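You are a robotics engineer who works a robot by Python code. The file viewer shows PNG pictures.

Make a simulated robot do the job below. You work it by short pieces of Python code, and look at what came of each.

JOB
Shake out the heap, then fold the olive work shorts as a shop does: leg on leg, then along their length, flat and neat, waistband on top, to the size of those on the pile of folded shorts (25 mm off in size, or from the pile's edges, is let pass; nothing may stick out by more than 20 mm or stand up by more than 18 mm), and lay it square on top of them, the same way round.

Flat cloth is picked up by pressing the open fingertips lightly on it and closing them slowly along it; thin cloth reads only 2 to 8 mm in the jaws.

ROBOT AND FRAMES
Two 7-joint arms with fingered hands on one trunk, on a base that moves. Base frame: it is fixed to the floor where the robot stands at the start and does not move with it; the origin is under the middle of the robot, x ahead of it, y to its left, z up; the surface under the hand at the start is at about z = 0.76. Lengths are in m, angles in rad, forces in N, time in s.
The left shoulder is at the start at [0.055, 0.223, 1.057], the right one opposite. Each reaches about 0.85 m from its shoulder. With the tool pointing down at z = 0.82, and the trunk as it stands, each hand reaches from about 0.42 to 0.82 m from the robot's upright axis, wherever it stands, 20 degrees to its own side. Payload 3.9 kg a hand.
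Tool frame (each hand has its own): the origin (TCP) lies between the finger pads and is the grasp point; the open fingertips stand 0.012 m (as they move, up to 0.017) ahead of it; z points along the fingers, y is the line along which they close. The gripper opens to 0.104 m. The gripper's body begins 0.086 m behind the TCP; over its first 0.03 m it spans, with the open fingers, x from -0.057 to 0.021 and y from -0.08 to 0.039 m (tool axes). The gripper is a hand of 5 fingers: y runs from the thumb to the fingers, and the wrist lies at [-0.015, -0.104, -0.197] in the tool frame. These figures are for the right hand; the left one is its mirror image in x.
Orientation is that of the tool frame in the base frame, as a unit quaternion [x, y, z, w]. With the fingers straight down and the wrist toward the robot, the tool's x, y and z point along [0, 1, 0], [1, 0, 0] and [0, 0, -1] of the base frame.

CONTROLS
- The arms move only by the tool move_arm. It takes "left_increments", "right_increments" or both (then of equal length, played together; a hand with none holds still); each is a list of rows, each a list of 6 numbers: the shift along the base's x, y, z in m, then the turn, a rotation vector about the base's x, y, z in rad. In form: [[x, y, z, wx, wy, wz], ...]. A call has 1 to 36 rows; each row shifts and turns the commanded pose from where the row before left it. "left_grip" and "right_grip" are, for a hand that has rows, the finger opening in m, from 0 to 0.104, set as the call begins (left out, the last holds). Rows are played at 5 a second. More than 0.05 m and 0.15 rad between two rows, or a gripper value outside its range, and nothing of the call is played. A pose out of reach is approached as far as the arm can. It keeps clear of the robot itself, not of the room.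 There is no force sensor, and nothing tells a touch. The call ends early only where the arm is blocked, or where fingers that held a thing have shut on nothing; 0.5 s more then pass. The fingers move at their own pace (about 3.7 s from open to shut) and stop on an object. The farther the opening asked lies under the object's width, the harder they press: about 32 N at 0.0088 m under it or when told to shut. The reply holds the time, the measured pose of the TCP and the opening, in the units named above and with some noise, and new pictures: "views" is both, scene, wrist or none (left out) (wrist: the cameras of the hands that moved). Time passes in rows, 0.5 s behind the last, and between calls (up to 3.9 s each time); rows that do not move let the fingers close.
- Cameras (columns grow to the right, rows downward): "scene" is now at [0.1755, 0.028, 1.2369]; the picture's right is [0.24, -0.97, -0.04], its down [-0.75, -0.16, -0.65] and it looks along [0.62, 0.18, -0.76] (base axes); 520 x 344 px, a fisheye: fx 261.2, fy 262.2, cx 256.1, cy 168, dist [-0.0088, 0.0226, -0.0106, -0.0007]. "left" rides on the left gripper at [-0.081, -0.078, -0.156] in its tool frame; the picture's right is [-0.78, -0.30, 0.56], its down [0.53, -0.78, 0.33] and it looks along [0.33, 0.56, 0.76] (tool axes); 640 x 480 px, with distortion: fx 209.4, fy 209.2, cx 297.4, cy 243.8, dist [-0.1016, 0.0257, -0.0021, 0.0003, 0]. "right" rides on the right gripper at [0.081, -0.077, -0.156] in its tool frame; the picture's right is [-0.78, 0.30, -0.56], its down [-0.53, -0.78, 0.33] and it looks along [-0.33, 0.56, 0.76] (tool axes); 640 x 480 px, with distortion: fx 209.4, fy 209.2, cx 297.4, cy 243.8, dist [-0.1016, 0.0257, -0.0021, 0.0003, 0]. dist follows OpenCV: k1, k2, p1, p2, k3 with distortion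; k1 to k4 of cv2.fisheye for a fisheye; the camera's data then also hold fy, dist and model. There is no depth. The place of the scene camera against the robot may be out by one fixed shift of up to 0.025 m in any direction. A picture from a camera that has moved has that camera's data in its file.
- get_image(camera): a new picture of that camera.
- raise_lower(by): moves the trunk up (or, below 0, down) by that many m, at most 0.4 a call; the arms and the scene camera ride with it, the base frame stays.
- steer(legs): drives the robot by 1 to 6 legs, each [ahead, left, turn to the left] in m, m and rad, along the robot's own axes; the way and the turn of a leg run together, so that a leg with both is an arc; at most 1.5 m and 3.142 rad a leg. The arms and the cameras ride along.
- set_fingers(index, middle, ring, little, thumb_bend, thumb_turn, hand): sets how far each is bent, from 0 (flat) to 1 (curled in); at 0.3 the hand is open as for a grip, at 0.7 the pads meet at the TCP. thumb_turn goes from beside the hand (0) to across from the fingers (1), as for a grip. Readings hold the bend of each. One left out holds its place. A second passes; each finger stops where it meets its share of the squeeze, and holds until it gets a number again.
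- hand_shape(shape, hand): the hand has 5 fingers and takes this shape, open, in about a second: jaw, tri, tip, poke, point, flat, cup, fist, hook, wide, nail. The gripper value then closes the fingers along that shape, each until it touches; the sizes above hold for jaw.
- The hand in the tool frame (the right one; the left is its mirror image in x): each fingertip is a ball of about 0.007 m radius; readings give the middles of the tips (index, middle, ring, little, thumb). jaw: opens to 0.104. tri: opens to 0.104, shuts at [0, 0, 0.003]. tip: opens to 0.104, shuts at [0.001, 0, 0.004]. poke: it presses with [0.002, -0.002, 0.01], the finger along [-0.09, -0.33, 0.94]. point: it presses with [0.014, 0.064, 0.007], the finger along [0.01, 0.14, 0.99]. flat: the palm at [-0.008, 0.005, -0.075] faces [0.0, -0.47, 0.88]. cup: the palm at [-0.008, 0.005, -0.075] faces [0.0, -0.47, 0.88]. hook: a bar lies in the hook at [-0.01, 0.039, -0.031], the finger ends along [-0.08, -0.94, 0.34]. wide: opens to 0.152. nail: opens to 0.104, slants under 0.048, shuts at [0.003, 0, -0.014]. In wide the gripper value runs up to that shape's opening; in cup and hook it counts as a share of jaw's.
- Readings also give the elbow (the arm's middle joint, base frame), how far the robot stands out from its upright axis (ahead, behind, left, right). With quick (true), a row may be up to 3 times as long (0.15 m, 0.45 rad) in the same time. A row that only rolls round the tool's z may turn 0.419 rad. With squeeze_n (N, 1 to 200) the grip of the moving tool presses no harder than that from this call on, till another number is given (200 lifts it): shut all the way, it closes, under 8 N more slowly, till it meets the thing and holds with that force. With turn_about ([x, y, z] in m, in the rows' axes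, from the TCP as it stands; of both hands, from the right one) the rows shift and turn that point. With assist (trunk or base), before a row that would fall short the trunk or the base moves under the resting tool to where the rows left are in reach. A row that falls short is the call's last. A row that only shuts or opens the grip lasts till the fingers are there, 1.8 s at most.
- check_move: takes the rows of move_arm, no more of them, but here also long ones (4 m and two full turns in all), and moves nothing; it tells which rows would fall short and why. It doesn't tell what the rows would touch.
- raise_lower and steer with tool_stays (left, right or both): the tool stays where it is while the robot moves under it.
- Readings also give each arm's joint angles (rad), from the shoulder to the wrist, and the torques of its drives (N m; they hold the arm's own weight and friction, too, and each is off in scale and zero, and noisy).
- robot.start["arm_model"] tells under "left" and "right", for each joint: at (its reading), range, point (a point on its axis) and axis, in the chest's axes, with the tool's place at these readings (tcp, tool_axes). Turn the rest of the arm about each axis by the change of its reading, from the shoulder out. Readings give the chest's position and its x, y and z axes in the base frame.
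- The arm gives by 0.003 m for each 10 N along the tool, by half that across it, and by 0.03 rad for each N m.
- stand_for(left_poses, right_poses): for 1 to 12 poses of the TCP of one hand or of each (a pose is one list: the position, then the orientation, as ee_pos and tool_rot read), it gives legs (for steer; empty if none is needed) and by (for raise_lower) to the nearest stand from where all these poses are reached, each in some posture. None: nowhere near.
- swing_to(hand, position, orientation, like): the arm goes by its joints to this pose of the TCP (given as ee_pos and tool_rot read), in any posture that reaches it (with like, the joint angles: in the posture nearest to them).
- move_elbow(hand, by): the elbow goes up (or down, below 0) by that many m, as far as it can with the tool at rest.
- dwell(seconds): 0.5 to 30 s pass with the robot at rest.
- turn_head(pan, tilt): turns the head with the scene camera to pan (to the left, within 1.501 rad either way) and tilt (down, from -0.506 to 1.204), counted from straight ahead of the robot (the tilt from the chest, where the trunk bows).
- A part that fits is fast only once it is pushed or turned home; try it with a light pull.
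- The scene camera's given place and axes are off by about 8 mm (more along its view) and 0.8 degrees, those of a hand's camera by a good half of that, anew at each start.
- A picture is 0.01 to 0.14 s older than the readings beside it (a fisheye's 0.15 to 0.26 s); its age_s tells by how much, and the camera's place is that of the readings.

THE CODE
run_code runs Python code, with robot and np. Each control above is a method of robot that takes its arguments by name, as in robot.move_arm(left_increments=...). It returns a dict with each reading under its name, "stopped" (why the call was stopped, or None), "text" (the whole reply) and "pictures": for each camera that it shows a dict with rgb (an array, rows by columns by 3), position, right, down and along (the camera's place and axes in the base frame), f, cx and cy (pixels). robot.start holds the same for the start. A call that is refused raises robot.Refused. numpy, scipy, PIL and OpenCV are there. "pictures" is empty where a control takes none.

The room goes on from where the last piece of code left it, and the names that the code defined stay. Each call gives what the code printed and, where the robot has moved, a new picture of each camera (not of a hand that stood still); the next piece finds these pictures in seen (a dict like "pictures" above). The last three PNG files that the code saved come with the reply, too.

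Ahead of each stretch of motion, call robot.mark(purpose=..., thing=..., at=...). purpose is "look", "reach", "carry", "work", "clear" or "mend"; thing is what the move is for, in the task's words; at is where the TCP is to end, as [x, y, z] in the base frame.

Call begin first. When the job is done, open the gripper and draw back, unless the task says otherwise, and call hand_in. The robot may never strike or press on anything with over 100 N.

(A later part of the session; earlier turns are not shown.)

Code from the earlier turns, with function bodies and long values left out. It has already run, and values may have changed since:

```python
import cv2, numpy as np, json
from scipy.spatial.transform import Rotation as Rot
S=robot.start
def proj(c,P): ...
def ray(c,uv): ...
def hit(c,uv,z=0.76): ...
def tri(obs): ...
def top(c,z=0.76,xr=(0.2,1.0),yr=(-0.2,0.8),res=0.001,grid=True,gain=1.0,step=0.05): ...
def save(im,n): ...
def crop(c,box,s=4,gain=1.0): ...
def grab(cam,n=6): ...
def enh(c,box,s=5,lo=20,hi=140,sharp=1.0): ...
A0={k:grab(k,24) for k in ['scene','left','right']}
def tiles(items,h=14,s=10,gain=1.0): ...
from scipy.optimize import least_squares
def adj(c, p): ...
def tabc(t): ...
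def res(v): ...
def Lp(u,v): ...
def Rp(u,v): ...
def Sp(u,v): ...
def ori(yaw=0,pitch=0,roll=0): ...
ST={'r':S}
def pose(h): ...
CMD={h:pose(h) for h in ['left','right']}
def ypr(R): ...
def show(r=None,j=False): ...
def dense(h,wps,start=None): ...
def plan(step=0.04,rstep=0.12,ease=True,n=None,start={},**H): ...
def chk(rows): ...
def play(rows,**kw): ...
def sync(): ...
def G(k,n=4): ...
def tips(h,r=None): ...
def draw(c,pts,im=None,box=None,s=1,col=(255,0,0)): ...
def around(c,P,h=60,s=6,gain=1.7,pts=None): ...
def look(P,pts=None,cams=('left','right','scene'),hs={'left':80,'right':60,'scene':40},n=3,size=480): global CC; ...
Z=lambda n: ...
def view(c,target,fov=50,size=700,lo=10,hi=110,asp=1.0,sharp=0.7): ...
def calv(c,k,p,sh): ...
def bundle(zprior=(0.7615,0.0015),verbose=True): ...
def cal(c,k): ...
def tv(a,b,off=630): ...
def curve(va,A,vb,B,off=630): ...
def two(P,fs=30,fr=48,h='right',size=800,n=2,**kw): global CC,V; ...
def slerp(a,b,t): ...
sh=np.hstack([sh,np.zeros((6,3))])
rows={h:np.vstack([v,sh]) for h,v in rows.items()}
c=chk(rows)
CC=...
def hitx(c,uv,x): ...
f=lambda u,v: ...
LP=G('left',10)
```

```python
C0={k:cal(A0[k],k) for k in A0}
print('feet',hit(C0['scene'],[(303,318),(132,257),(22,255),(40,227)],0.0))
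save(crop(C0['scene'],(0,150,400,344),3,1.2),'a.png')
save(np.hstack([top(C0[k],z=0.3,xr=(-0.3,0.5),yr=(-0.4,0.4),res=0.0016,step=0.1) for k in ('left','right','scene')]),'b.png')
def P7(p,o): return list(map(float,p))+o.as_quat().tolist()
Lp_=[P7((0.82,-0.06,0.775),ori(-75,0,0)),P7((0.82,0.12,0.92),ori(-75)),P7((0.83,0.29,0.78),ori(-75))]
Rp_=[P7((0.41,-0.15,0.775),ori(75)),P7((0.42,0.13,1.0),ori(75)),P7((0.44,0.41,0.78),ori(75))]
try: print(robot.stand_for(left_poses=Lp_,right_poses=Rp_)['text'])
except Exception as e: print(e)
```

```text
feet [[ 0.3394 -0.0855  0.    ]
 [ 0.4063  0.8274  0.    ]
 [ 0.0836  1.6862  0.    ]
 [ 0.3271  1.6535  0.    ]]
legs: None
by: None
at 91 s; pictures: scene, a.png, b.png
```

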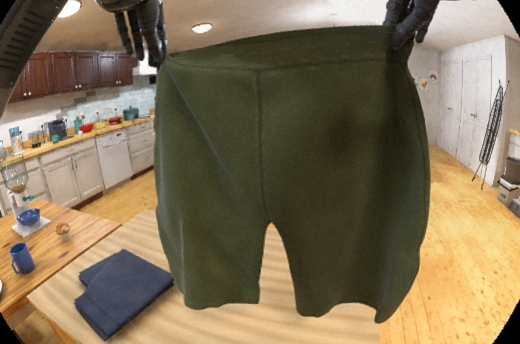

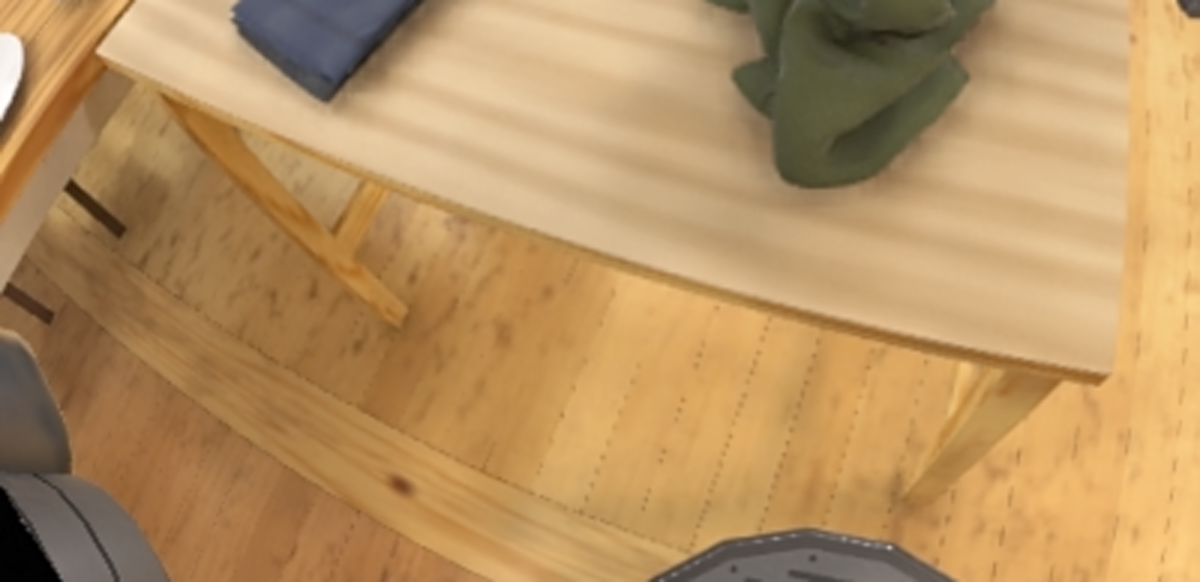

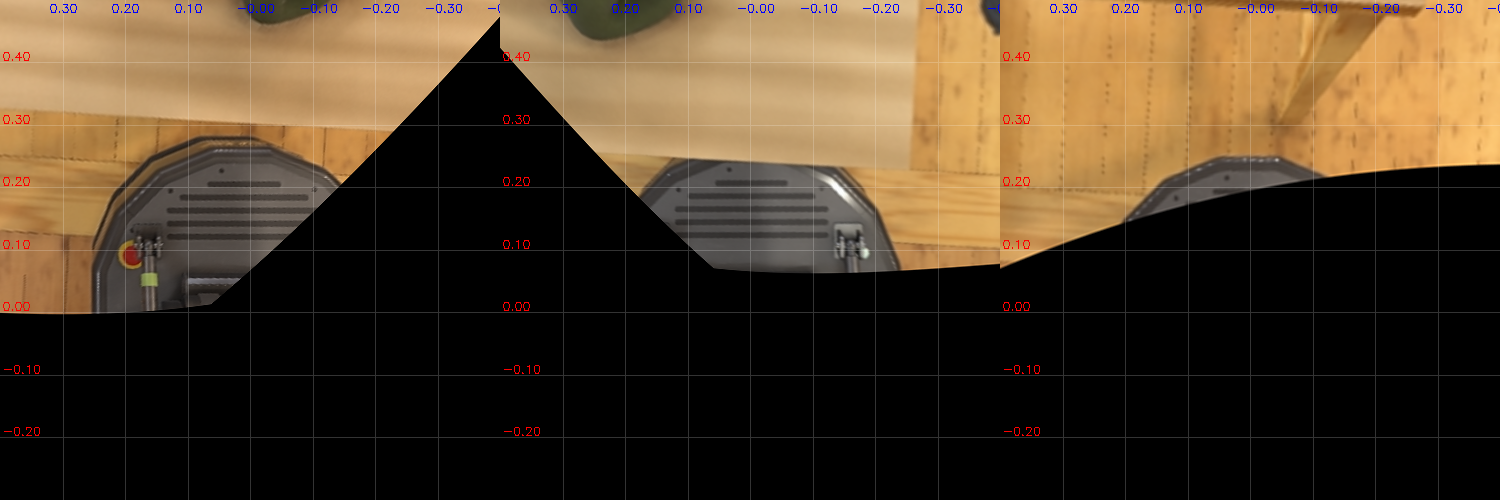

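```python
AM=S['arm_model']
def rotm(a,t):
    K=np.array([[0,-a[2],a[1]],[a[2],0,-a[0]],[-a[1],a[0],0]]); return np.eye(3)+np.sin(t)*K+(1-np.cos(t))*K@K
MOD={h:dict(at=np.array(m['at']),rg=np.array(m['range']),pt=np.array(m['point']),ax=np.array(m['axis'])/np.linalg.norm(m['axis'],axis=1,keepdims=True),tcp=np.array(m['tcp']),R=np.array(m['tool_axes']).T) for h,m in AM.items()}
def fk(h,q,chest):
    m=MOD[h]; R=chest[1].copy(); t=chest[0].copy(); P=[];A=[]
    for i in range(7):
        P.append(R@m['pt'][i]+t); A.append(R@m['ax'][i])
        Ri=rotm(m['ax'][i],q[i]-m['at'][i]); t=t+R@(m['pt'][i]-Ri@m['pt'][i]); R=R@Ri
    return R@m['tcp']+t,R@m['R'],np.array(P),np.array(A)
def chest_now():
    r=ST['r']; return np.array(r['chest position']),np.array(r['chest axes']).T
def chest_at(x,y,hd,dz=0,dx=0,pitch=9.2):
    Rz=Rot.from_euler('z',hd,degrees=True)
    return np.array([x,y,0])+Rz.apply([0.0195+dx,0,1.0625+dz]),(Rz*Rot.from_euler('y',pitch,degrees=True)).as_matrix()
def ik(h,p,o,chest,q0,it=60,mg=0.06):
    m=MOD[h]; q=np.array(q0,float); Rt=o.as_matrix(); lo=m['rg'][:,0]+mg; hi=m['rg'][:,1]-mg
    for k in range(it):
        t,R,P,A=fk(h,q,chest)
        e=np.r_[p-t,0.25*Rot.from_matrix(Rt@R.T).as_rotvec()]
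        if np.linalg.norm(e)<3e-4: break
        J=np.vstack([np.cross(A,t-P).T,0.25*A.T])
        free=np.ones(7)
        for _ in range(3):
            Jf=J*free; dq=Jf.T@np.linalg.solve(Jf@Jf.T+3e-4*np.eye(6),e)
            blk=((q<=lo+1e-6)&(dq<0))|((q>=hi-1e-6)&(dq>0))
            if not blk.any(): break
            free[blk]=0
        dq*=min(1,0.3/max(np.abs(dq).max(),1e-9)); q=np.clip(q+dq,lo,hi)
    return q,np.linalg.norm(e)
def skel(h,q,chest):
    t,R,P,A=fk(h,q,chest); sx=1 if h=='right' else -1
    W=t+R@np.array([-0.015*sx,-0.104,-0.197]); palm=t+R@np.array([-0.015*sx,-0.015,-0.07]); cam=t+R@np.array([0.081*sx,-0.077,-0.156])
    return [(P[1],P[3],0.06),(P[3],P[5],0.05),(P[5],W,0.055),(W,palm,0.05),(palm,t,0.035),(W,cam,0.025)]
def segd(a,b,c,d):
    s=np.linspace(0,1,9)[:,None]; X=a+(b-a)*s; Y=c+(d-c)*s; return np.linalg.norm(X[:,None]-Y[None],axis=2).min()
def clear(A,B): return min(segd(a,b,c,d)-r1-r2 for a,b,r1 in A for c,d,r2 in B)
def headclear(A,chest):
    o,R=chest; B=[(o+R@[0.03,0,0.17],o+R@[0.06,0,0.19],0.10),(o+R@[0,0,0],o+R@[0,0,-0.2],0.13)]
    return clear(A[1:],B)
for h in MOD: print(fk(h,ST['r'][h+'_joint angles'],chest_now())[0],pose(h)[0])
QL0=np.array([1.648,0.668,-1.3,1.5,1.3,-1.5,0.5]); QR0=np.array(S['right_joint angles'])
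def tilt(o,fwd=0,side=0):  # lean the fingers forward (+x) / to the left (+y), about base axes
    return Rot.from_euler('x',side,degrees=True)*Rot.from_euler('y',-fwd,degrees=True)*o
def simfold(base,yl,fl,yr,fr,sl=20,sr=20,xw=0.82,xh=0.41,verbose=False):
    ch=chest_at(*base); ql=QL0.copy(); qr=QR0.copy(); out=[]
    for t in np.linspace(0,1,7):
        s=-np.cos(np.pi*t)
        pl=np.array([xw+0.01*s,0.11+0.18*s,0.775+0.14*np.sin(np.pi*t)]); pr=np.array([xh+0.016*s,0.135+0.28*s,0.775+0.22*np.sin(np.pi*t)])
        ql,el=ik('left',pl,tilt(ori(yl),fl,sl*t),ch,ql); qr,er=ik('right',pr,tilt(ori(yr),fr,sr*t),ch,qr)
        a,b=skel('left',ql,ch),skel('right',qr,ch)
        out.append([el,er,clear(a,b),headclear(b,ch),ql[3],qr[3],qr[5],ql[5]])
    out=np.array(out)
    if verbose: print(out.round(3))
    return out[:,0].max(),out[:,1].max(),out[:,2].min(),out[:,3].min()
for base in [(0.05,0.13,0),(0.09,0.13,0),(0.05,0.13,-20),(0.09,0.13,-20),(0.05,0.2,-25),(0.09,0.2,-25),(0.05,0.13,-35)]:
    for yl,fl in [(-60,25),(-75,35)]:
        print(base,yl,fl,np.round(simfold(base,yl,fl,75,0),3))
```

```text
[0.536  0.2742 1.3531] [0.5383 0.2753 1.3513]
[ 0.5365 -0.0615  1.3519] [ 0.5388 -0.06    1.3499]
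(0.05, 0.13, 0) -60 25 [0.045 0.098 0.017 0.073]
(0.05, 0.13, 0) -75 35 [0.04  0.098 0.024 0.073]
(0.09, 0.13, 0) -60 25 [0.016 0.107 0.048 0.044]
(0.09, 0.13, 0) -75 35 [0.011 0.107 0.053 0.044]
(0.05, 0.13, -20) -60 25 [0.    0.093 0.03  0.06 ]
(0.05, 0.13, -20) -75 35 [0.    0.093 0.034 0.06 ]
(0.09, 0.13, -20) -60 25 [0.    0.087 0.015 0.032]
(0.09, 0.13, -20) -75 35 [0.    0.087 0.018 0.032]
(0.05, 0.2, -25) -60 25 [0.    0.126 0.061 0.056]
(0.05, 0.2, -25) -75 35 [0.    0.126 0.068 0.056]
(0.09, 0.2, -25) -60 25 [0.    0.123 0.051 0.042]
(0.09, 0.2, -25) -75 35 [0.    0.123 0.052 0.042]
(0.05, 0.13, -35) -60 25 [0.    0.102 0.028 0.026]
(0.05, 0.13, -35) -75 35 [0.    0.102 0.028 0.026]
at 91 s; pictures: none, as the robot has not moved
```

```python
print(simfold((0.05,0.15,-20),-60,25,75,0,verbose=True))
def ikbest(h,p,o,ch,n=12,rng=np.random.default_rng(0)):
    m=MOD[h]; sol=[]
    for i in range(n):
        q0=rng.uniform(m['rg'][:,0],m['rg'][:,1]); q0[:4]=[1.6+rng.normal()*.4,0.7+rng.normal()*.4,-1.3+rng.normal()*.5,1.7]
        q,e=ik(h,np.array(p),o,ch,q0); sol.append((e,q))
    sol.sort(key=lambda x:x[0]); return sol[0]
ch=chest_at(0.05,0.15,-20)
for p in [(0.395,-0.145,0.775),(0.41,0.135,0.99),(0.426,0.415,0.775)]:
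    for y in (30,60,90):
        print(p,y,[ (f,round(ikbest('right',p,tilt(ori(y),f,0),ch,5)[0],3)) for f in (-30,-15,0,15)])
```

```text
[[ 0.     0.09   0.203  0.18   0.644  2.21   0.277 -0.55 ]
 [ 0.     0.102  0.204  0.136  0.82   2.34   0.227 -0.735]
 [ 0.     0.089  0.202  0.096  1.018  2.15   1.413 -0.879]
 [ 0.     0.046  0.162  0.061  1.175  1.996  1.414 -0.95 ]
 [ 0.     0.005  0.072  0.1    1.261  1.753  0.866 -0.94 ]
 [ 0.     0.     0.038  0.14   1.27   1.503  0.678 -0.857]
 [ 0.     0.012  0.083  0.142  1.217  1.381  0.503 -0.743]]
(np.float64(0.00024992259782604965), np.float64(0.10184551343492348), np.float64(0.0381581806527032), np.float64(0.061268202422452206))
(0.395, -0.145, 0.775) 30 [(-30, np.float64(0.0)), (-15, np.float64(0.0)), (0, np.float64(0.0)), (15, np.float64(0.0))]
(0.395, -0.145, 0.775) 60 [(-30, np.float64(0.0)), (-15, np.float64(0.0)), (0, np.float64(0.0)), (15, np.float64(0.0))]
(0.395, -0.145, 0.775) 90 [(-30, np.float64(0.0)), (-15, np.float64(0.0)), (0, np.float64(0.0)), (15, np.float64(0.0))]
(0.41, 0.135, 0.99) 30 [(-30, np.float64(0.0)), (-15, np.float64(0.0)), (0, np.float64(0.0)), (15, np.float64(0.0))]
(0.41, 0.135, 0.99) 60 [(-30, np.float64(0.0)), (-15, np.float64(0.0)), (0, np.float64(0.0)), (15, np.float64(0.0))]
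(0.41, 0.135, 0.99) 90 [(-30, np.float64(0.0)), (-15, np.float64(0.0)), (0, np.float64(0.0)), (15, np.float64(0.0))]
(0.426, 0.415, 0.775) 30 [(-30, np.float64(0.12)), (-15, np.float64(0.117)), (0, np.float64(0.104)), (15, np.float64(0.082))]
(0.426, 0.415, 0.775) 60 [(-30, np.float64(0.108)), (-15, np.float64(0.105)), (0, np.float64(0.074)), (15, np.float64(0.068))]
(0.426, 0.415, 0.775) 90 [(-30, np.float64(0.095)), (-15, np.float64(0.101)), (0, np.float64(0.083)), (15, np.float64(0.053))]
at 91 s; pictures: none, as the robot has not moved
```

```python
def ikm(h,p,o,ch,q0,wm=0.02):
    m=MOD[h]; Rt=o.as_matrix(); lo,hi=m['rg'][:,0],m['rg'][:,1]; mid=(lo+hi)/2; hw=(hi-lo)/2
    def f(q):
        t,R,P,A=fk(h,q,ch)
        return np.r_[p-t,0.25*Rot.from_matrix(Rt@R.T).as_rotvec(),wm*0.3*((q-mid)/hw)**5,0.002*(q-q0)]
    r=least_squares(f,np.clip(q0,lo+.03,hi-.03),bounds=(lo+.02,hi-.02),xtol=1e-4,ftol=1e-4,max_nfev=40)
    q=r.x; return q,np.linalg.norm(r.fun[:6]),np.minimum(q-lo,hi-q).min()
qR=np.array([1.6,0.6,-1.3,2.0,-1.9,1.7,-1.9]); qL=np.array([1.7,0.7,-1.3,1.5,1.5,-1.5,0.5])
for hd in (-3,-18):
  for nm,base,p in [('start',(0.07,0.12,hd),(0.395,-0.145,0.775)),('lift',(0.07,0.12,hd),(0.405,0.01,0.98)),('end',(0.08,0.37,hd),(0.426,0.415,0.775))]:
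    ch=chest_at(*base); q=qR.copy(); o=[]
    for y in (0,30,45,60,75,90):
        q,e,mg=ikm('right',np.array(p),ori(y),ch,q); o.append((y,round(float(e),3),round(float(mg),2)))
    print(hd,'R',nm,o,q.round(2))
  for nm,base,p in [('start',(0.07,0.12,hd),(0.81,-0.07,0.775)),('end',(0.08,0.37,hd),(0.83,0.29,0.775))]:
    ch=chest_at(*base)
    for f in (0,15,30):
        q=qL.copy(); o=[]
        for y in (-30,-45,-60,-75,-90):
            q,e,mg=ikm('left',np.array(p),tilt(ori(y),f),ch,q); o.append((y,round(float(e),3),round(float(mg),2)))
        print(hd,'L',nm,f,o)
```

```text
-3 R start [(0, 0.032, 0.02), (30, 0.002, 0.02), (45, 0.006, 0.02), (60, 0.041, 0.02), (75, 0.076, 0.02), (90, 0.11, 0.02)] [ 2.19  1.02 -2.55  2.46 -2.18  0.55 -2.98]
-3 R lift [(0, 0.001, 0.03), (30, 0.0, 0.04), (45, 0.0, 0.09), (60, 0.0, 0.16), (75, 0.002, 0.02), (90, 0.041, 0.02)] [ 1.25  0.37 -0.41  2.26 -1.42  1.99 -2.98]
-3 R end [(0, 0.0, 0.36), (30, 0.0, 0.28), (45, 0.0, 0.28), (60, 0.0, 0.32), (75, 0.0, 0.39), (90, 0.0, 0.11)] [ 2.28  0.03 -2.45  2.03 -2.19 -0.03 -2.26]
-3 L start 0 [(-30, 0.045, 0.02), (-45, 0.051, 0.03), (-60, 0.062, 0.06), (-75, 0.077, 0.08), (-90, 0.095, 0.09)]
-3 L start 15 [(-30, 0.017, 0.02), (-45, 0.021, 0.02), (-60, 0.031, 0.04), (-75, 0.045, 0.06), (-90, 0.062, 0.07)]
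-3 L start 30 [(-30, 0.001, 0.07), (-45, 0.001, 0.09), (-60, 0.005, 0.06), (-75, 0.016, 0.04), (-90, 0.031, 0.05)]
-3 L end 0 [(-30, 0.013, 0.14), (-45, 0.023, 0.12), (-60, 0.037, 0.11), (-75, 0.054, 0.1), (-90, 0.073, 0.1)]
-3 L end 15 [(-30, 0.0, 0.38), (-45, 0.0, 0.36), (-60, 0.003, 0.21), (-75, 0.019, 0.12), (-90, 0.037, 0.11)]
-3 L end 30 [(-30, 0.0, 0.48), (-45, 0.0, 0.5), (-60, 0.0, 0.48), (-75, 0.0, 0.4), (-90, 0.004, 0.19)]
-18 R start [(0, 0.0, 0.07), (30, 0.0, 0.19), (45, 0.001, 0.02), (60, 0.033, 0.02), (75, 0.068, 0.02), (90, 0.103, 0.02)] [ 2.2   0.64 -2.55  2.29 -2.16  0.26 -2.98]
-18 R lift [(0, 0.0, 0.21), (30, 0.0, 0.23), (45, 0.0, 0.28), (60, 0.0, 0.12), (75, 0.032, 0.02), (90, 0.077, 0.02)] [ 1.34  0.1  -0.58  2.13 -1.53  1.99 -2.98]
-18 R end [(0, 0.0, 0.22), (30, 0.0, 0.39), (45, 0.0, 0.47), (60, 0.0, 0.49), (75, 0.001, 0.29), (90, 0.001, 0.12)] [ 2.31 -0.28 -2.42  1.81 -2.44 -0.25 -1.96]
-18 L start 0 [(-30, 0.001, 0.34), (-45, 0.004, 0.19), (-60, 0.015, 0.13), (-75, 0.031, 0.11), (-90, 0.049, 0.11)]
-18 L start 15 [(-30, 0.0, 0.54), (-45, 0.0, 0.56), (-60, 0.0, 0.53), (-75, 0.0, 0.34), (-90, 0.015, 0.13)]
-18 L start 30 [(-30, 0.0, 0.59), (-45, 0.0, 0.64), (-60, 0.0, 0.65), (-75, 0.0, 0.62), (-90, 0.0, 0.54)]
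-18 L end 0 [(-30, 0.0, 0.76), (-45, 0.0, 0.72), (-60, 0.0, 0.49), (-75, 0.009, 0.14), (-90, 0.029, 0.11)]
-18 L end 15 [(-30, 0.0, 0.86), (-45, 0.0, 0.88), (-60, 0.0, 0.85), (-75, 0.0, 0.76), (-90, 0.0, 0.47)]
-18 L end 30 [(-30, 0.0, 0.9), (-45, 0.0, 0.94), (-60, 0.0, 0.95), (-75, 0.0, 0.93), (-90, 0.0, 0.86)]
at 91 s; pictures: none, as the robot has not moved
```

```python
qR2=np.array([1.6,0.6,-1.3,2.0,1.2,-1.7,1.2])
for hd in (-3,-18):
  for nm,base,p in [('start',(0.07,0.12,hd),(0.395,-0.145,0.775)),('lift',(0.07,0.12,hd),(0.405,0.01,0.98)),('mid',(0.08,0.37,hd),(0.42,0.26,0.98)),('end',(0.08,0.37,hd),(0.426,0.415,0.775))]:
    ch=chest_at(*base); q=qR2.copy(); o=[]
    for y in (0,30,45,60,75,90):
        q,e,mg=ikm('right',np.array(p),ori(y),ch,qR2); o.append((y,round(float(e),3),round(float(mg),2)))
    print(hd,'R',nm,o,q.round(2),fk('right',q,ch)[2][3].round(2))
```

```text
-3 R start [(0, 0.032, 0.02), (30, 0.002, 0.02), (45, 0.0, 0.1), (60, 0.0, 0.19), (75, 0.0, 0.28), (90, 0.0, 0.37)] [ 1.14  1.38 -1.23  2.14  1.91 -1.05 -1.05] [ 0.17 -0.43  1.02]
-3 R lift [(0, 0.001, 0.03), (30, 0.001, 0.04), (45, 0.0, 0.09), (60, 0.0, 0.16), (75, 0.0, 0.24), (90, 0.0, 0.33)] [ 1.58  0.82 -0.94  2.18  1.94 -1.43 -0.22] [ 0.34 -0.35  1.03]
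-3 R mid [(0, 0.0, 0.05), (30, 0.0, 0.05), (45, 0.0, 0.1), (60, 0.0, 0.17), (75, 0.0, 0.26), (90, 0.0, 0.35)] [ 1.58  0.82 -0.94  2.16  1.94 -1.43 -0.23] [ 0.35 -0.1   1.03]
-3 R end [(0, 0.0, 0.36), (30, 0.0, 0.28), (45, 0.0, 0.28), (60, 0.0, 0.32), (75, 0.0, 0.39), (90, 0.0, 0.48)] [ 1.31  0.42 -1.41  2.03  1.27 -1.07 -0.08] [0.4  0.01 0.93]
-18 R start [(0, 0.0, 0.07), (30, 0.0, 0.19), (45, 0.0, 0.28), (60, 0.0, 0.38), (75, 0.0, 0.48), (90, 0.0, 0.57)] [ 1.13  0.92 -1.09  1.94  1.78 -1.32 -1.01] [ 0.15 -0.4   0.94]
-18 R lift [(0, 0.0, 0.21), (30, 0.0, 0.23), (45, 0.0, 0.28), (60, 0.0, 0.36), (75, 0.0, 0.45), (90, 0.0, 0.55)] [ 1.62  0.48 -1.04  1.96  1.91 -1.45 -0.36] [ 0.3  -0.33  1.03]
-18 R mid [(0, 0.0, 0.22), (30, 0.0, 0.24), (45, 0.0, 0.3), (60, 0.0, 0.37), (75, 0.0, 0.47), (90, 0.0, 0.55)] [ 1.63  0.47 -1.04  1.94  1.91 -1.45 -0.37] [ 0.31 -0.08  1.04]
-18 R end [(0, 0.0, 0.24), (30, 0.0, 0.44), (45, 0.0, 0.47), (60, 0.0, 0.52), (75, 0.0, 0.55), (90, 0.0, 0.52)] [ 1.31  0.12 -1.43  1.81  1.36 -1.12 -0.29] [0.34 0.03 0.93]
at 91 s; pictures: none, as the robot has not moved
```

```python
def handcam(h,p,o):
    c0=A0[h]; p0=np.array(S[h+'_ee_pos']); o0=Rot.from_quat(S[h+'_tool_rot']); D=o*o0.inv(); c=dict(c0)
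    c['position']=np.array(p)+D.apply(c0['position']-p0)
    for k in ('right','down','along'): c[k]=D.apply(c0[k])
    return c
c=handcam('left',(0.5019,0.1698,1.4604),ori(-82.2,55.3,0.2))
print(hit(c,[(445,370),(553,363),(590,365),(639,425),(639,479)],0.0))
print(hit(C0['right'],[(383,348),(330,450),(400,475)],0.0), hit(C0['right'],[(383,348),(330,450)],0.9))
print(hit(C0['left'],[(240,479),(400,479),(639,300)],0.0))
def base_now():
    x,y,a=ST['r']['robot x, y, heading']; return np.array([x,y]),a
TO=np.array([0.3283,-0.1217,0]); TA=-0.0582; EX=np.array([np.cos(TA),np.sin(TA),0]); EY=np.array([-np.sin(TA),np.cos(TA),0]); EZ=np.array([0,0,1.]); ZT=0.7615
def TF(s,t,z): return TO+s*EX+t*EY+z*EZ
def toT(P): P=np.array(P)-TO; return np.stack([P@EX,P@EY,P@EZ],-1)
TD=np.degrees(TA)
for bx in (-0.1,-0.15):
    ch=chest_at(bx,0.175,TD)
    for s_,z in [(-0.06,0.88),(-0.06,1.1)]:
        print(bx,z,ikm('left',TF(s_,0.44,z),ori(TD+15,15),ch,np.array(ST['r']['left_joint angles']))[1:],ikm('right',TF(s_,0.104,z),ori(TD+20,15,10),ch,np.array(ST['r']['right_joint angles']))[1:])
ch=chest_at(0.07,0.165,TD)
for p_ in (0,10,20):
    print(p_,ikm('left',TF(0.5,0.44,0.785),ori(TD,p_),ch,qL)[1:],ikm('right',TF(0.5,0.104,0.785),ori(TD+10,p_),ch,qR)[1:])
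```

```text
[[ 0.7709 -1.2831 -0.    ]
 [ 0.1619 -1.1588  0.    ]
 [ 0.0431 -1.1245  0.    ]
 [ 0.126  -0.8587  0.    ]
 [ 0.2752 -0.6902  0.    ]]
[[ 0.8561 -1.5807  0.    ]
 [ 0.138  -1.1881  0.    ]
 [ 0.0741 -1.9019  0.    ]] [[ 0.5009 -0.3388  0.9   ]
 [ 0.3522 -0.2575  0.9   ]]
[[-0.0304  1.7186  0.    ]
 [-0.1057  0.6934  0.    ]
 [ 0.2607 -0.3726  0.    ]]
-0.1 0.88 (np.float64(0.036895457523163366), np.float64(0.020000000000000462)) (np.float64(0.02517358114612136), np.float64(0.020000000028006504))
-0.1 1.1 (np.float64(0.00023258904745594697), np.float64(0.1717656934877505)) (np.float64(0.0001609840658917871), np.float64(0.19269810587487735))
-0.15 0.88 (np.float64(0.0005962056415192327), np.float64(0.021026443587917942)) (np.float64(0.0004431977904717079), np.float64(0.07913900984928368))
-0.15 1.1 (np.float64(0.00012727057228775564), np.float64(0.2901523188081945)) (np.float64(5.556590433276868e-05), np.float64(0.32560740488228435))
0 (np.float64(0.00012924691000921654), np.float64(0.4967555341162594)) (np.float64(0.0012223786245990442), np.float64(0.0347144885867241))
10 (np.float64(3.1973594699931634e-05), np.float64(0.7444340770022939)) (np.float64(0.00033260225529557324), np.float64(0.3899101559852758))
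20 (np.float64(5.212697614687929e-05), np.float64(0.8195877839034134)) (np.float64(8.949779023145704e-05), np.float64(0.5325361440205136))
at 91 s; pictures: none, as the robot has not moved
```

```python
def drive(x,y,hd,**kw):
    b,a=base_now(); da=np.radians(hd)-a; d=np.array([x,y])-b
    am=a+da/2; k=1.0 if abs(da)<1e-4 else (da/2)/np.sin(da/2)
    leg=[k*(d[0]*np.cos(am)+d[1]*np.sin(am)),k*(-d[0]*np.sin(am)+d[1]*np.cos(am)),da]
    old={h:(CMD[h][0]-pose(h)[0],CMD[h][1]*pose(h)[1].inv()) for h in CMD}
    r=robot.steer(legs=[list(map(float,leg))],**kw); ST['r']=r
    for h in CMD: CMD[h]=(pose(h)[0]+old[h][0],old[h][1]*pose(h)[1])
    print('leg',np.round(leg,3),'->',r['robot x, y, heading'],r['stopped'],r['stands out'])
    return r
robot.mark(purpose='carry',thing='olive shorts: to the table edge, to lay them flat',at=list(map(float,TF(-0.09,0.104,0.9))))
r=drive(-0.19,0.18,TD); show(); print(r['text'][-400:])
```

```text
leg [-0.194  0.173 -0.056] -> [-0.1873, 0.175, -0.051] None [0.57, 0.42, 0.5, 0.44]
t 93.0 stopped None base [-0.1873, 0.175, -0.051] chest [-0.1709, 0.1773, 1.0629]
left [0.3622, 0.4258, 1.3513] [19.4 34.9 -3.9] w 0.0 err [-1.7 -1.7  1.3]
right [0.346, 0.0913, 1.351] [18.9 35.3 10.2] w 0.0 err [-1.2  0.  -0.1]
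4]
right_joint torques: [15.81, 1.29, 5.92, -3.09, -1.58, -0.91, -0.16]
right_elbow: [0.099, -0.201, 1.216]
trunk travel left (down, up): [-0.181, 0.211]
robot x, y, heading: [-0.1873, 0.175, -0.051]
stands out: [0.57, 0.42, 0.5, 0.44]
chest position: [-0.1709, 0.1773, 1.0629]
chest axes: [[0.986, -0.049, -0.1594], [0.0495, 0.9988, -0.0011], [0.1592, -0.0068, 0.9872]]
head pan, tilt: [0.243, 0.15]
at 93 s; pictures: scene, right, left
```

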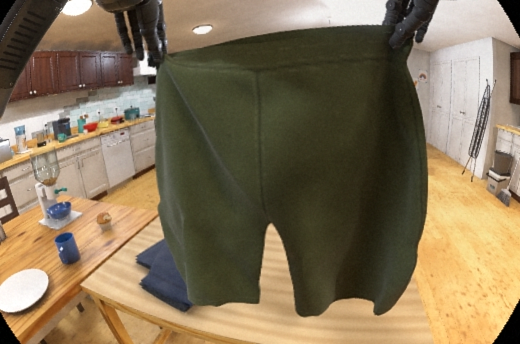

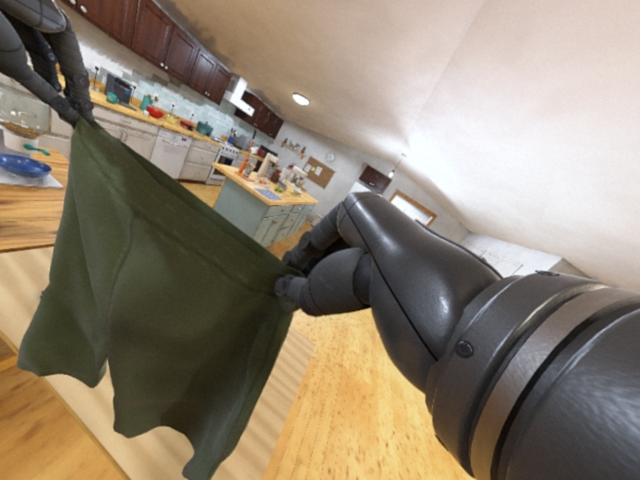

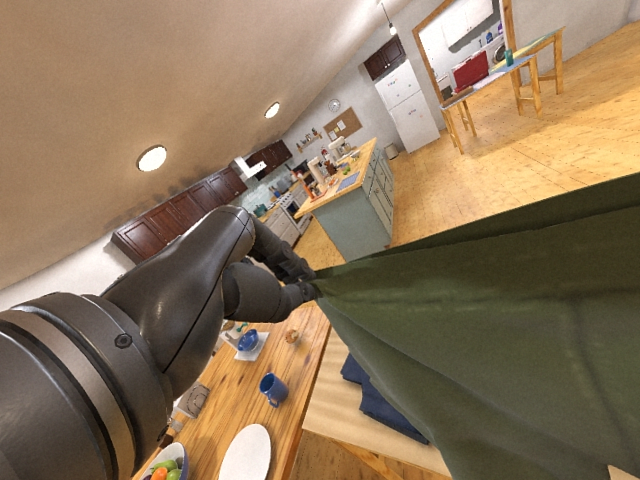

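```python
ST['r']=robot.turn_head(pan=0.0,tilt=0.72)
TC=0.272; HW=0.168
path=[(-0.09,1.29,30),(-0.10,1.02,15),(-0.075,0.87,5),(0.02,0.835,0),(0.13,0.825,0)]
rows=plan(step=0.035,left=[(TF(s_,TC+HW,z),ori(TD+y,p_,-5)) for (s_,z,p_),y in zip(path,(20,18,12,8,5))],right=[(TF(s_,TC-HW,z),ori(TD+y,p_,8)) for (s_,z,p_),y in zip(path,(22,22,20,15,10))])
print(len(rows['left'])); c=chk(rows)
if 'every row' in c['text']:
    robot.mark(purpose='work',thing='olive shorts: draw them flat onto the table',at=list(map(float,TF(0.5,TC-HW,0.785))))
    r=play(rows); show(j=True)
```

```text
25
every row is in reach
left fingertips at the last pose, as now bent (base frame): [[0.491, 0.3, 0.821], [0.488, 0.317, 0.819], [0.482, 0.335, 0.825], [0.483, 0.352, 0.836], [0.477, 0.307, 0.823]]
right fingertips at the last pose, as now bent (base frame): [[0.467, -0.018, 0.82], [0.465, -0.036, 0.819], [0.466, -0.054, 0.82], [0.47, -0.07, 0.83], [0.455, -0.025, 0.821]]
t 104.1 stopped None base [-0.1873, 0.175, -0.051] chest [-0.1698, 0.1758, 1.0635]
left [0.4822, 0.306, 0.8266] [ 3.4 -0.5 -2.7] w 0.0 err [-1.5 -4.   1.6]
   q [1.834, 0.564, -1.841, 1.421, 1.119, -1.011, 1.178] tq [15.96, 1.43, 9.22, -1.61, -0.72, 0.5, -0.04] elb [0.171, 0.541, 1.083] bend [0.66, 0.7, 0.72, 0.72, 0.7, 1.0]
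right [0.4628, -0.0271, 0.8248] [6.5 0.4 8.2] w 0.0 err [-1.3 -1.7 -0.2]
   q [1.475, 0.667, -1.283, 1.407, -2.04, 1.04, -2.498] tq [20.42, 1.74, 8.56, -0.11, -0.85, -0.92, -0.04] elb [0.108, -0.2491, 0.996] bend [0.68, 0.72, 0.72, 0.72, 0.71, 1.0]
at 104 s; pictures: scene, right, left
```

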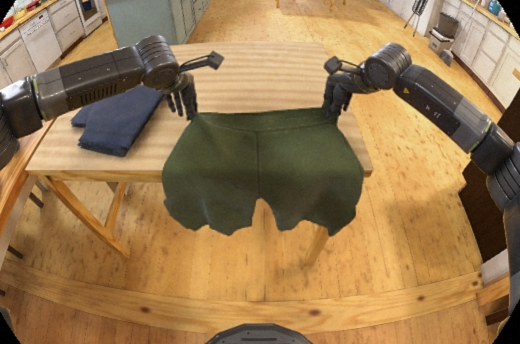

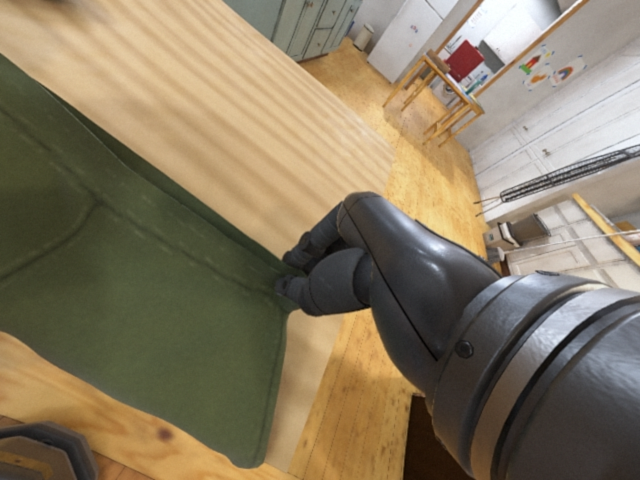

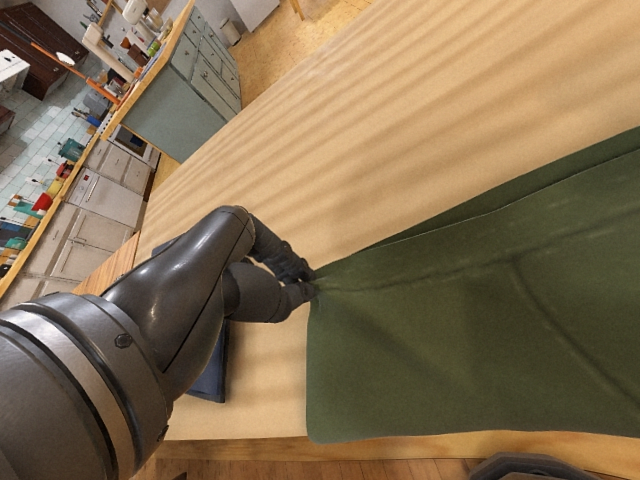

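```python
r=drive(0.06,0.162,TD); show(); print(toT(pose('left')[0]),toT(pose('right')[0]))
```

```text
leg [ 0.248  0.001 -0.007] -> [0.0526, 0.1646, -0.06] None [0.71, 0.42, 0.46, 0.49]
t 110.9 stopped None base [0.0526, 0.1646, -0.06] chest [0.0742, 0.1626, 1.0635]
left [0.7274, 0.2866, 0.8268] [ 2.8 -0.4 -2.7] w 0.0 err [-1.5 -4.   1.6]
right [0.7051, -0.046, 0.8244] [5.9 0.5 8.2] w 0.0 err [-1.3 -1.7 -0.2]
[0.3747 0.4308 0.8268] [0.3718 0.0975 0.8244]
at 111 s; pictures: scene, right, left
```

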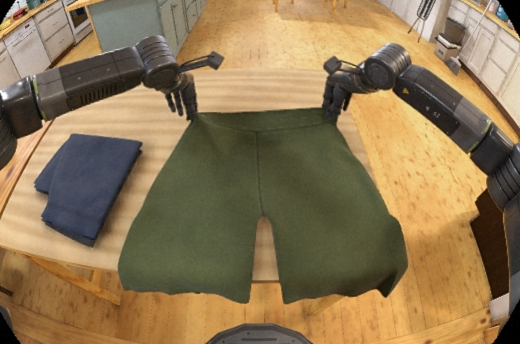

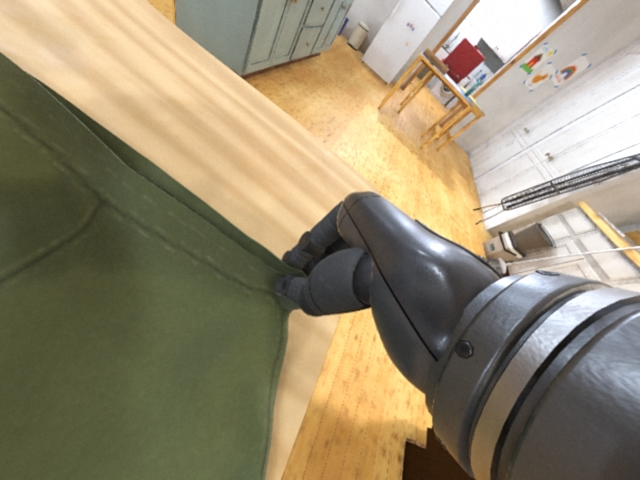

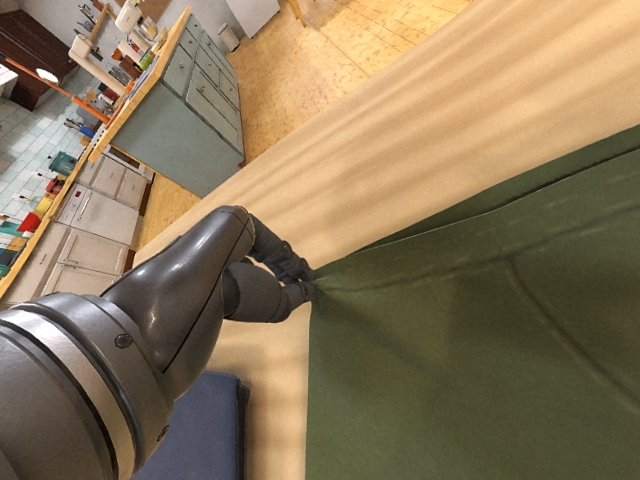

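```python
def topT(c,z=0.764,sr=(-0.1,0.62),tr=(-0.12,0.95),res=0.001,gain=1.5,step=0.05,lohi=None):
    c2=dict(c); M=np.stack([EX,EY,EZ])
    c2['position']=toT(c['position'])
    for k in ('right','down','along'): c2[k]=M@c[k]
    if lohi is not None:
        f=c.get('f32',c['rgb'].astype(np.float32)); f=f+0.6*(f-cv2.GaussianBlur(f,(0,0),1.5))
        c2['rgb']=(255*np.clip((f-lohi[0])/(lohi[1]-lohi[0]),0,1)).astype(np.uint8)
    return top(c2,z,sr,tr,res,True,gain,step)
CC={k:G(k,4) for k in ('scene','left','right')}
save(topT(CC['scene']),'a.png')
```

```text
at 113 s; pictures: a.png
```

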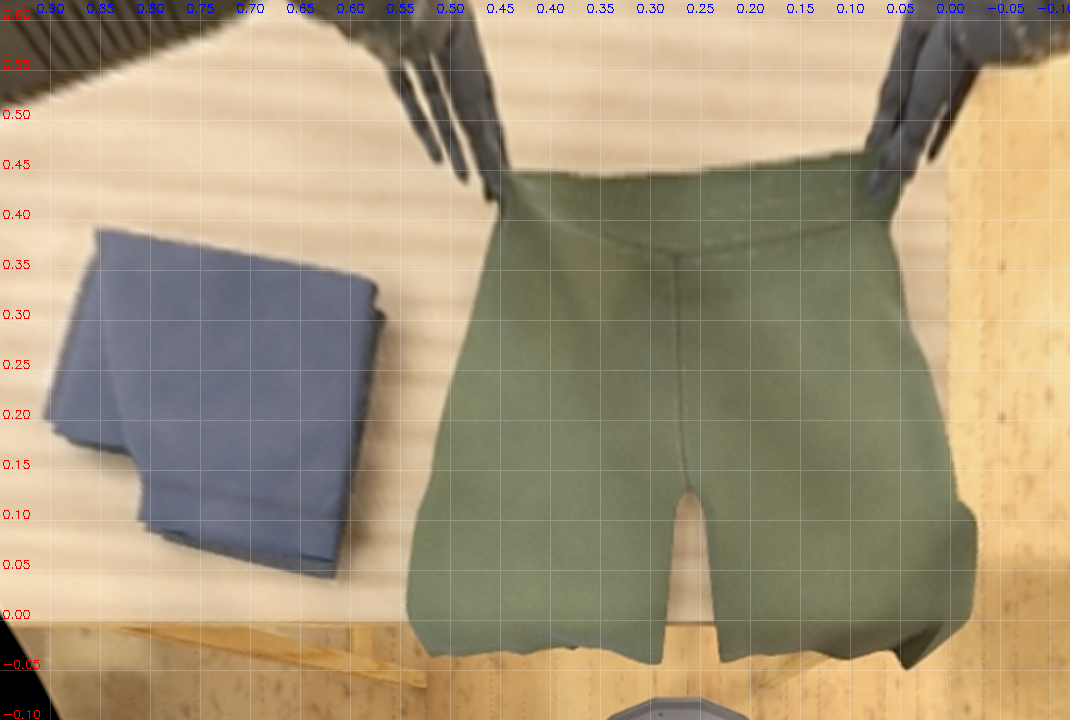

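```python
TC=0.283
path=[(0.44,0.815,3,TC),(0.50,0.795,8,TC),(0.506,0.781,8,TC)]
rows=plan(step=0.02,left=[(TF(s_,t+0.167,z),ori(TD+3,p_,-3)) for (s_,z,p_,t) in path],right=[(TF(s_-0.006,t-0.167,z),ori(TD+5,p_,3)) for (s_,z,p_,t) in path])
print(len(rows['left'])); c=chk(rows)
if 'every row' in c['text']:
    r=play(rows); show(j=True)
    CC={k:G(k,4) for k in ('scene',)}
    save(topT(CC['scene']),'a.png')
```

```text
10
every row is in reach
left fingertips at the last pose, as now bent (base frame): [[0.867, 0.288, 0.778], [0.865, 0.305, 0.778], [0.858, 0.323, 0.782], [0.858, 0.339, 0.794], [0.854, 0.293, 0.778]]
right fingertips at the last pose, as now bent (base frame): [[0.838, -0.027, 0.777], [0.833, -0.046, 0.776], [0.833, -0.064, 0.779], [0.835, -0.079, 0.79], [0.826, -0.035, 0.777]]
t 115.9 stopped None base [0.0526, 0.1646, -0.06] chest [0.0751, 0.1628, 1.0632]
left [0.859, 0.2942, 0.7827] [ 1.4  7.4 -0.9] w 0.0 err [-0.6 -3.9  1.7]
   q [1.641, 0.222, -1.778, 0.604, 1.225, -0.703, 0.731] tq [17.77, 1.08, 5.02, -1.1, -0.37, 0.77, -0.07] elb [0.449, 0.417, 1.025] bend [0.66, 0.7, 0.72, 0.72, 0.7, 1.0]
right [0.8337, -0.0356, 0.78] [1.6 8.2 3.1] w 0.0 err [-0.5 -0.6 -1. ]
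   q [1.492, 0.25, -1.312, 0.654, -2.115, 0.742, -2.716] tq [23.62, 0.79, 4.59, 0.43, -0.25, -0.89, -0.09] elb [0.408, -0.143, 0.987] bend [0.68, 0.72, 0.72, 0.72, 0.71, 1.0]
at 116 s; pictures: scene, right, left, a.png
```

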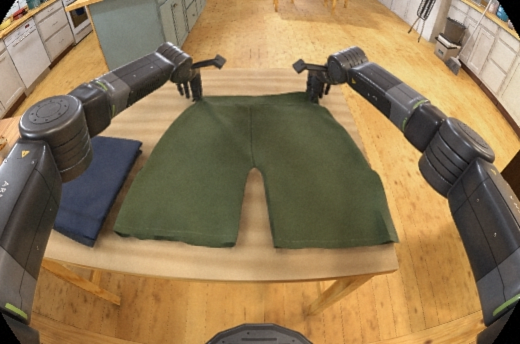

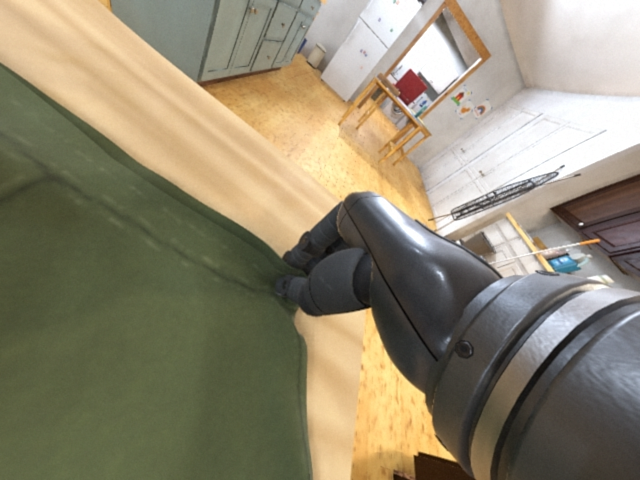

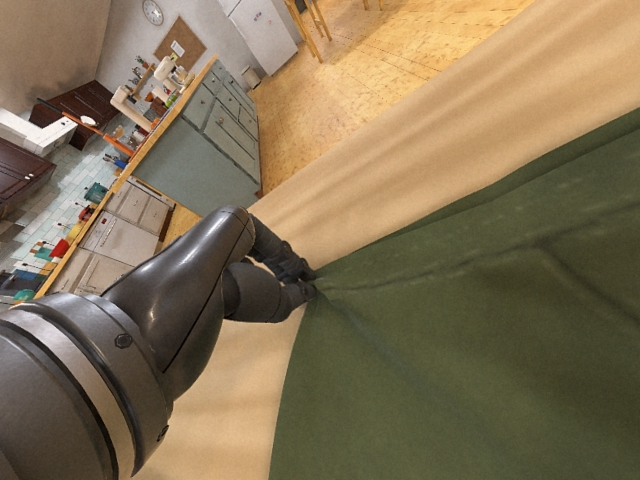

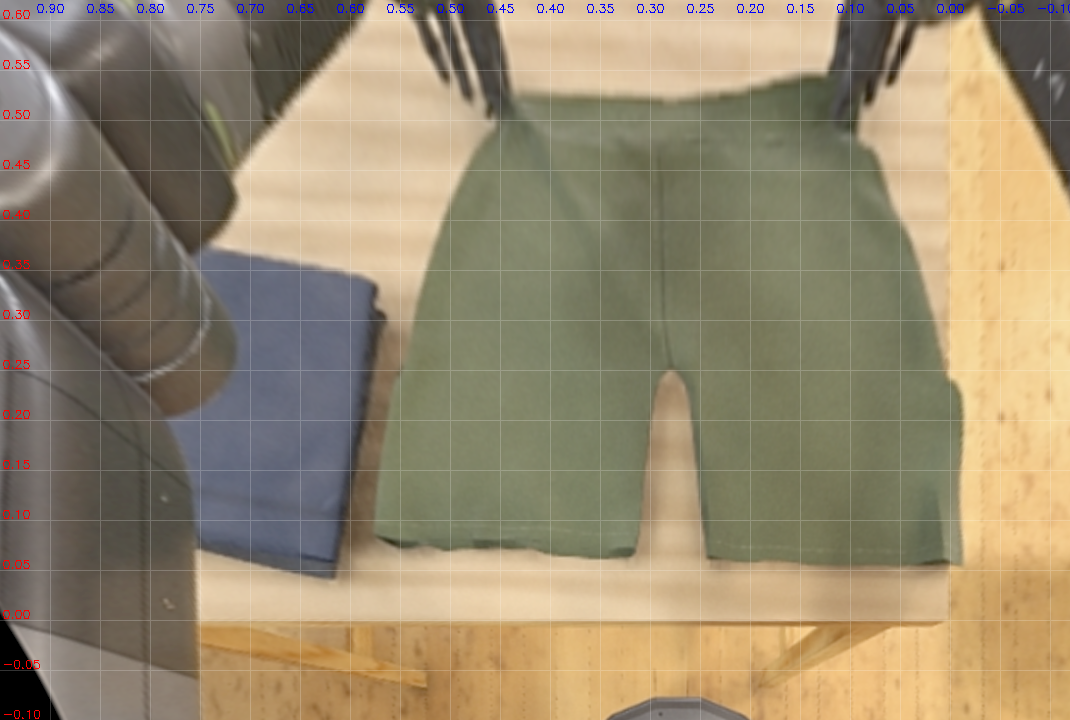

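```python
robot.mark(purpose='clear',thing='olive shorts, laid flat',at=list(map(float,TF(0.48,0.10,0.88))))
rows=plan(step=0.025,left=[(TF(0.512,0.452,0.81),),(TF(0.49,0.44,0.89),ori(TD-10,12))],right=[(TF(0.506,0.113,0.81),),(TF(0.46,0.07,0.89),ori(TD+5,12))])
rows={h:np.vstack([Z(5),v]) for h,v in rows.items()}
c=chk(rows)
if 'every row' in c['text']:
    r=play(rows,left_grip=0.04,right_grip=0.04); show(j=True)
    CC={k:G(k,6) for k in ('scene','left','right')}
    save(topT(CC['scene'],tr=(-0.08,0.7),sr=(-0.02,0.62),res=0.0008),'a.png')
    save(np.hstack([topT(CC['left'],tr=(0.0,0.6),sr=(0.2,0.62),res=0.0008,lohi=(10,130),gain=1.1),topT(CC['right'],tr=(-0.08,0.5),sr=(0.2,0.62),res=0.0008,lohi=(10,130),gain=1.1)]),'b.png')
```

```text
every row is in reach
left fingertips at the last pose, as now bent (base frame): [[0.849, 0.277, 0.887], [0.85, 0.294, 0.888], [0.848, 0.313, 0.892], [0.85, 0.329, 0.905], [0.837, 0.286, 0.887]]
right fingertips at the last pose, as now bent (base frame): [[0.796, -0.071, 0.886], [0.792, -0.09, 0.886], [0.79, -0.107, 0.889], [0.791, -0.122, 0.902], [0.783, -0.078, 0.885]]
t 120.6 stopped None base [0.0526, 0.1646, -0.06] chest [0.0748, 0.1626, 1.0643]
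left [0.8431, 0.2871, 0.8913] [-11.6  11.6   1.8] w 0.0406 err [ 0.  -2.   1.3]
   q [1.81, 0.398, -1.731, 0.93, 1.255, -0.757, 0.578] tq [17.35, 0.58, 7.79, -0.54, -0.33, 0.97, -0.1] elb [0.438, 0.474, 1.081] bend [0.54, 0.54, 0.55, 0.55, 0.54, 1.0]
right [0.7907, -0.0791, 0.8896] [ 1.4 12.1  0.3] w 0.0403 err [-0.9 -0.5 -0.4]
   q [1.607, 0.552, -1.326, 1.166, -2.201, 0.955, -2.512] tq [21.68, 0.78, 7.75, 0.23, -0.54, -0.81, -0.05] elb [0.375, -0.234, 1.029] bend [0.55, 0.55, 0.55, 0.55, 0.55, 1.0]
at 121 s; pictures: scene, right, left, a.png, b.png
```

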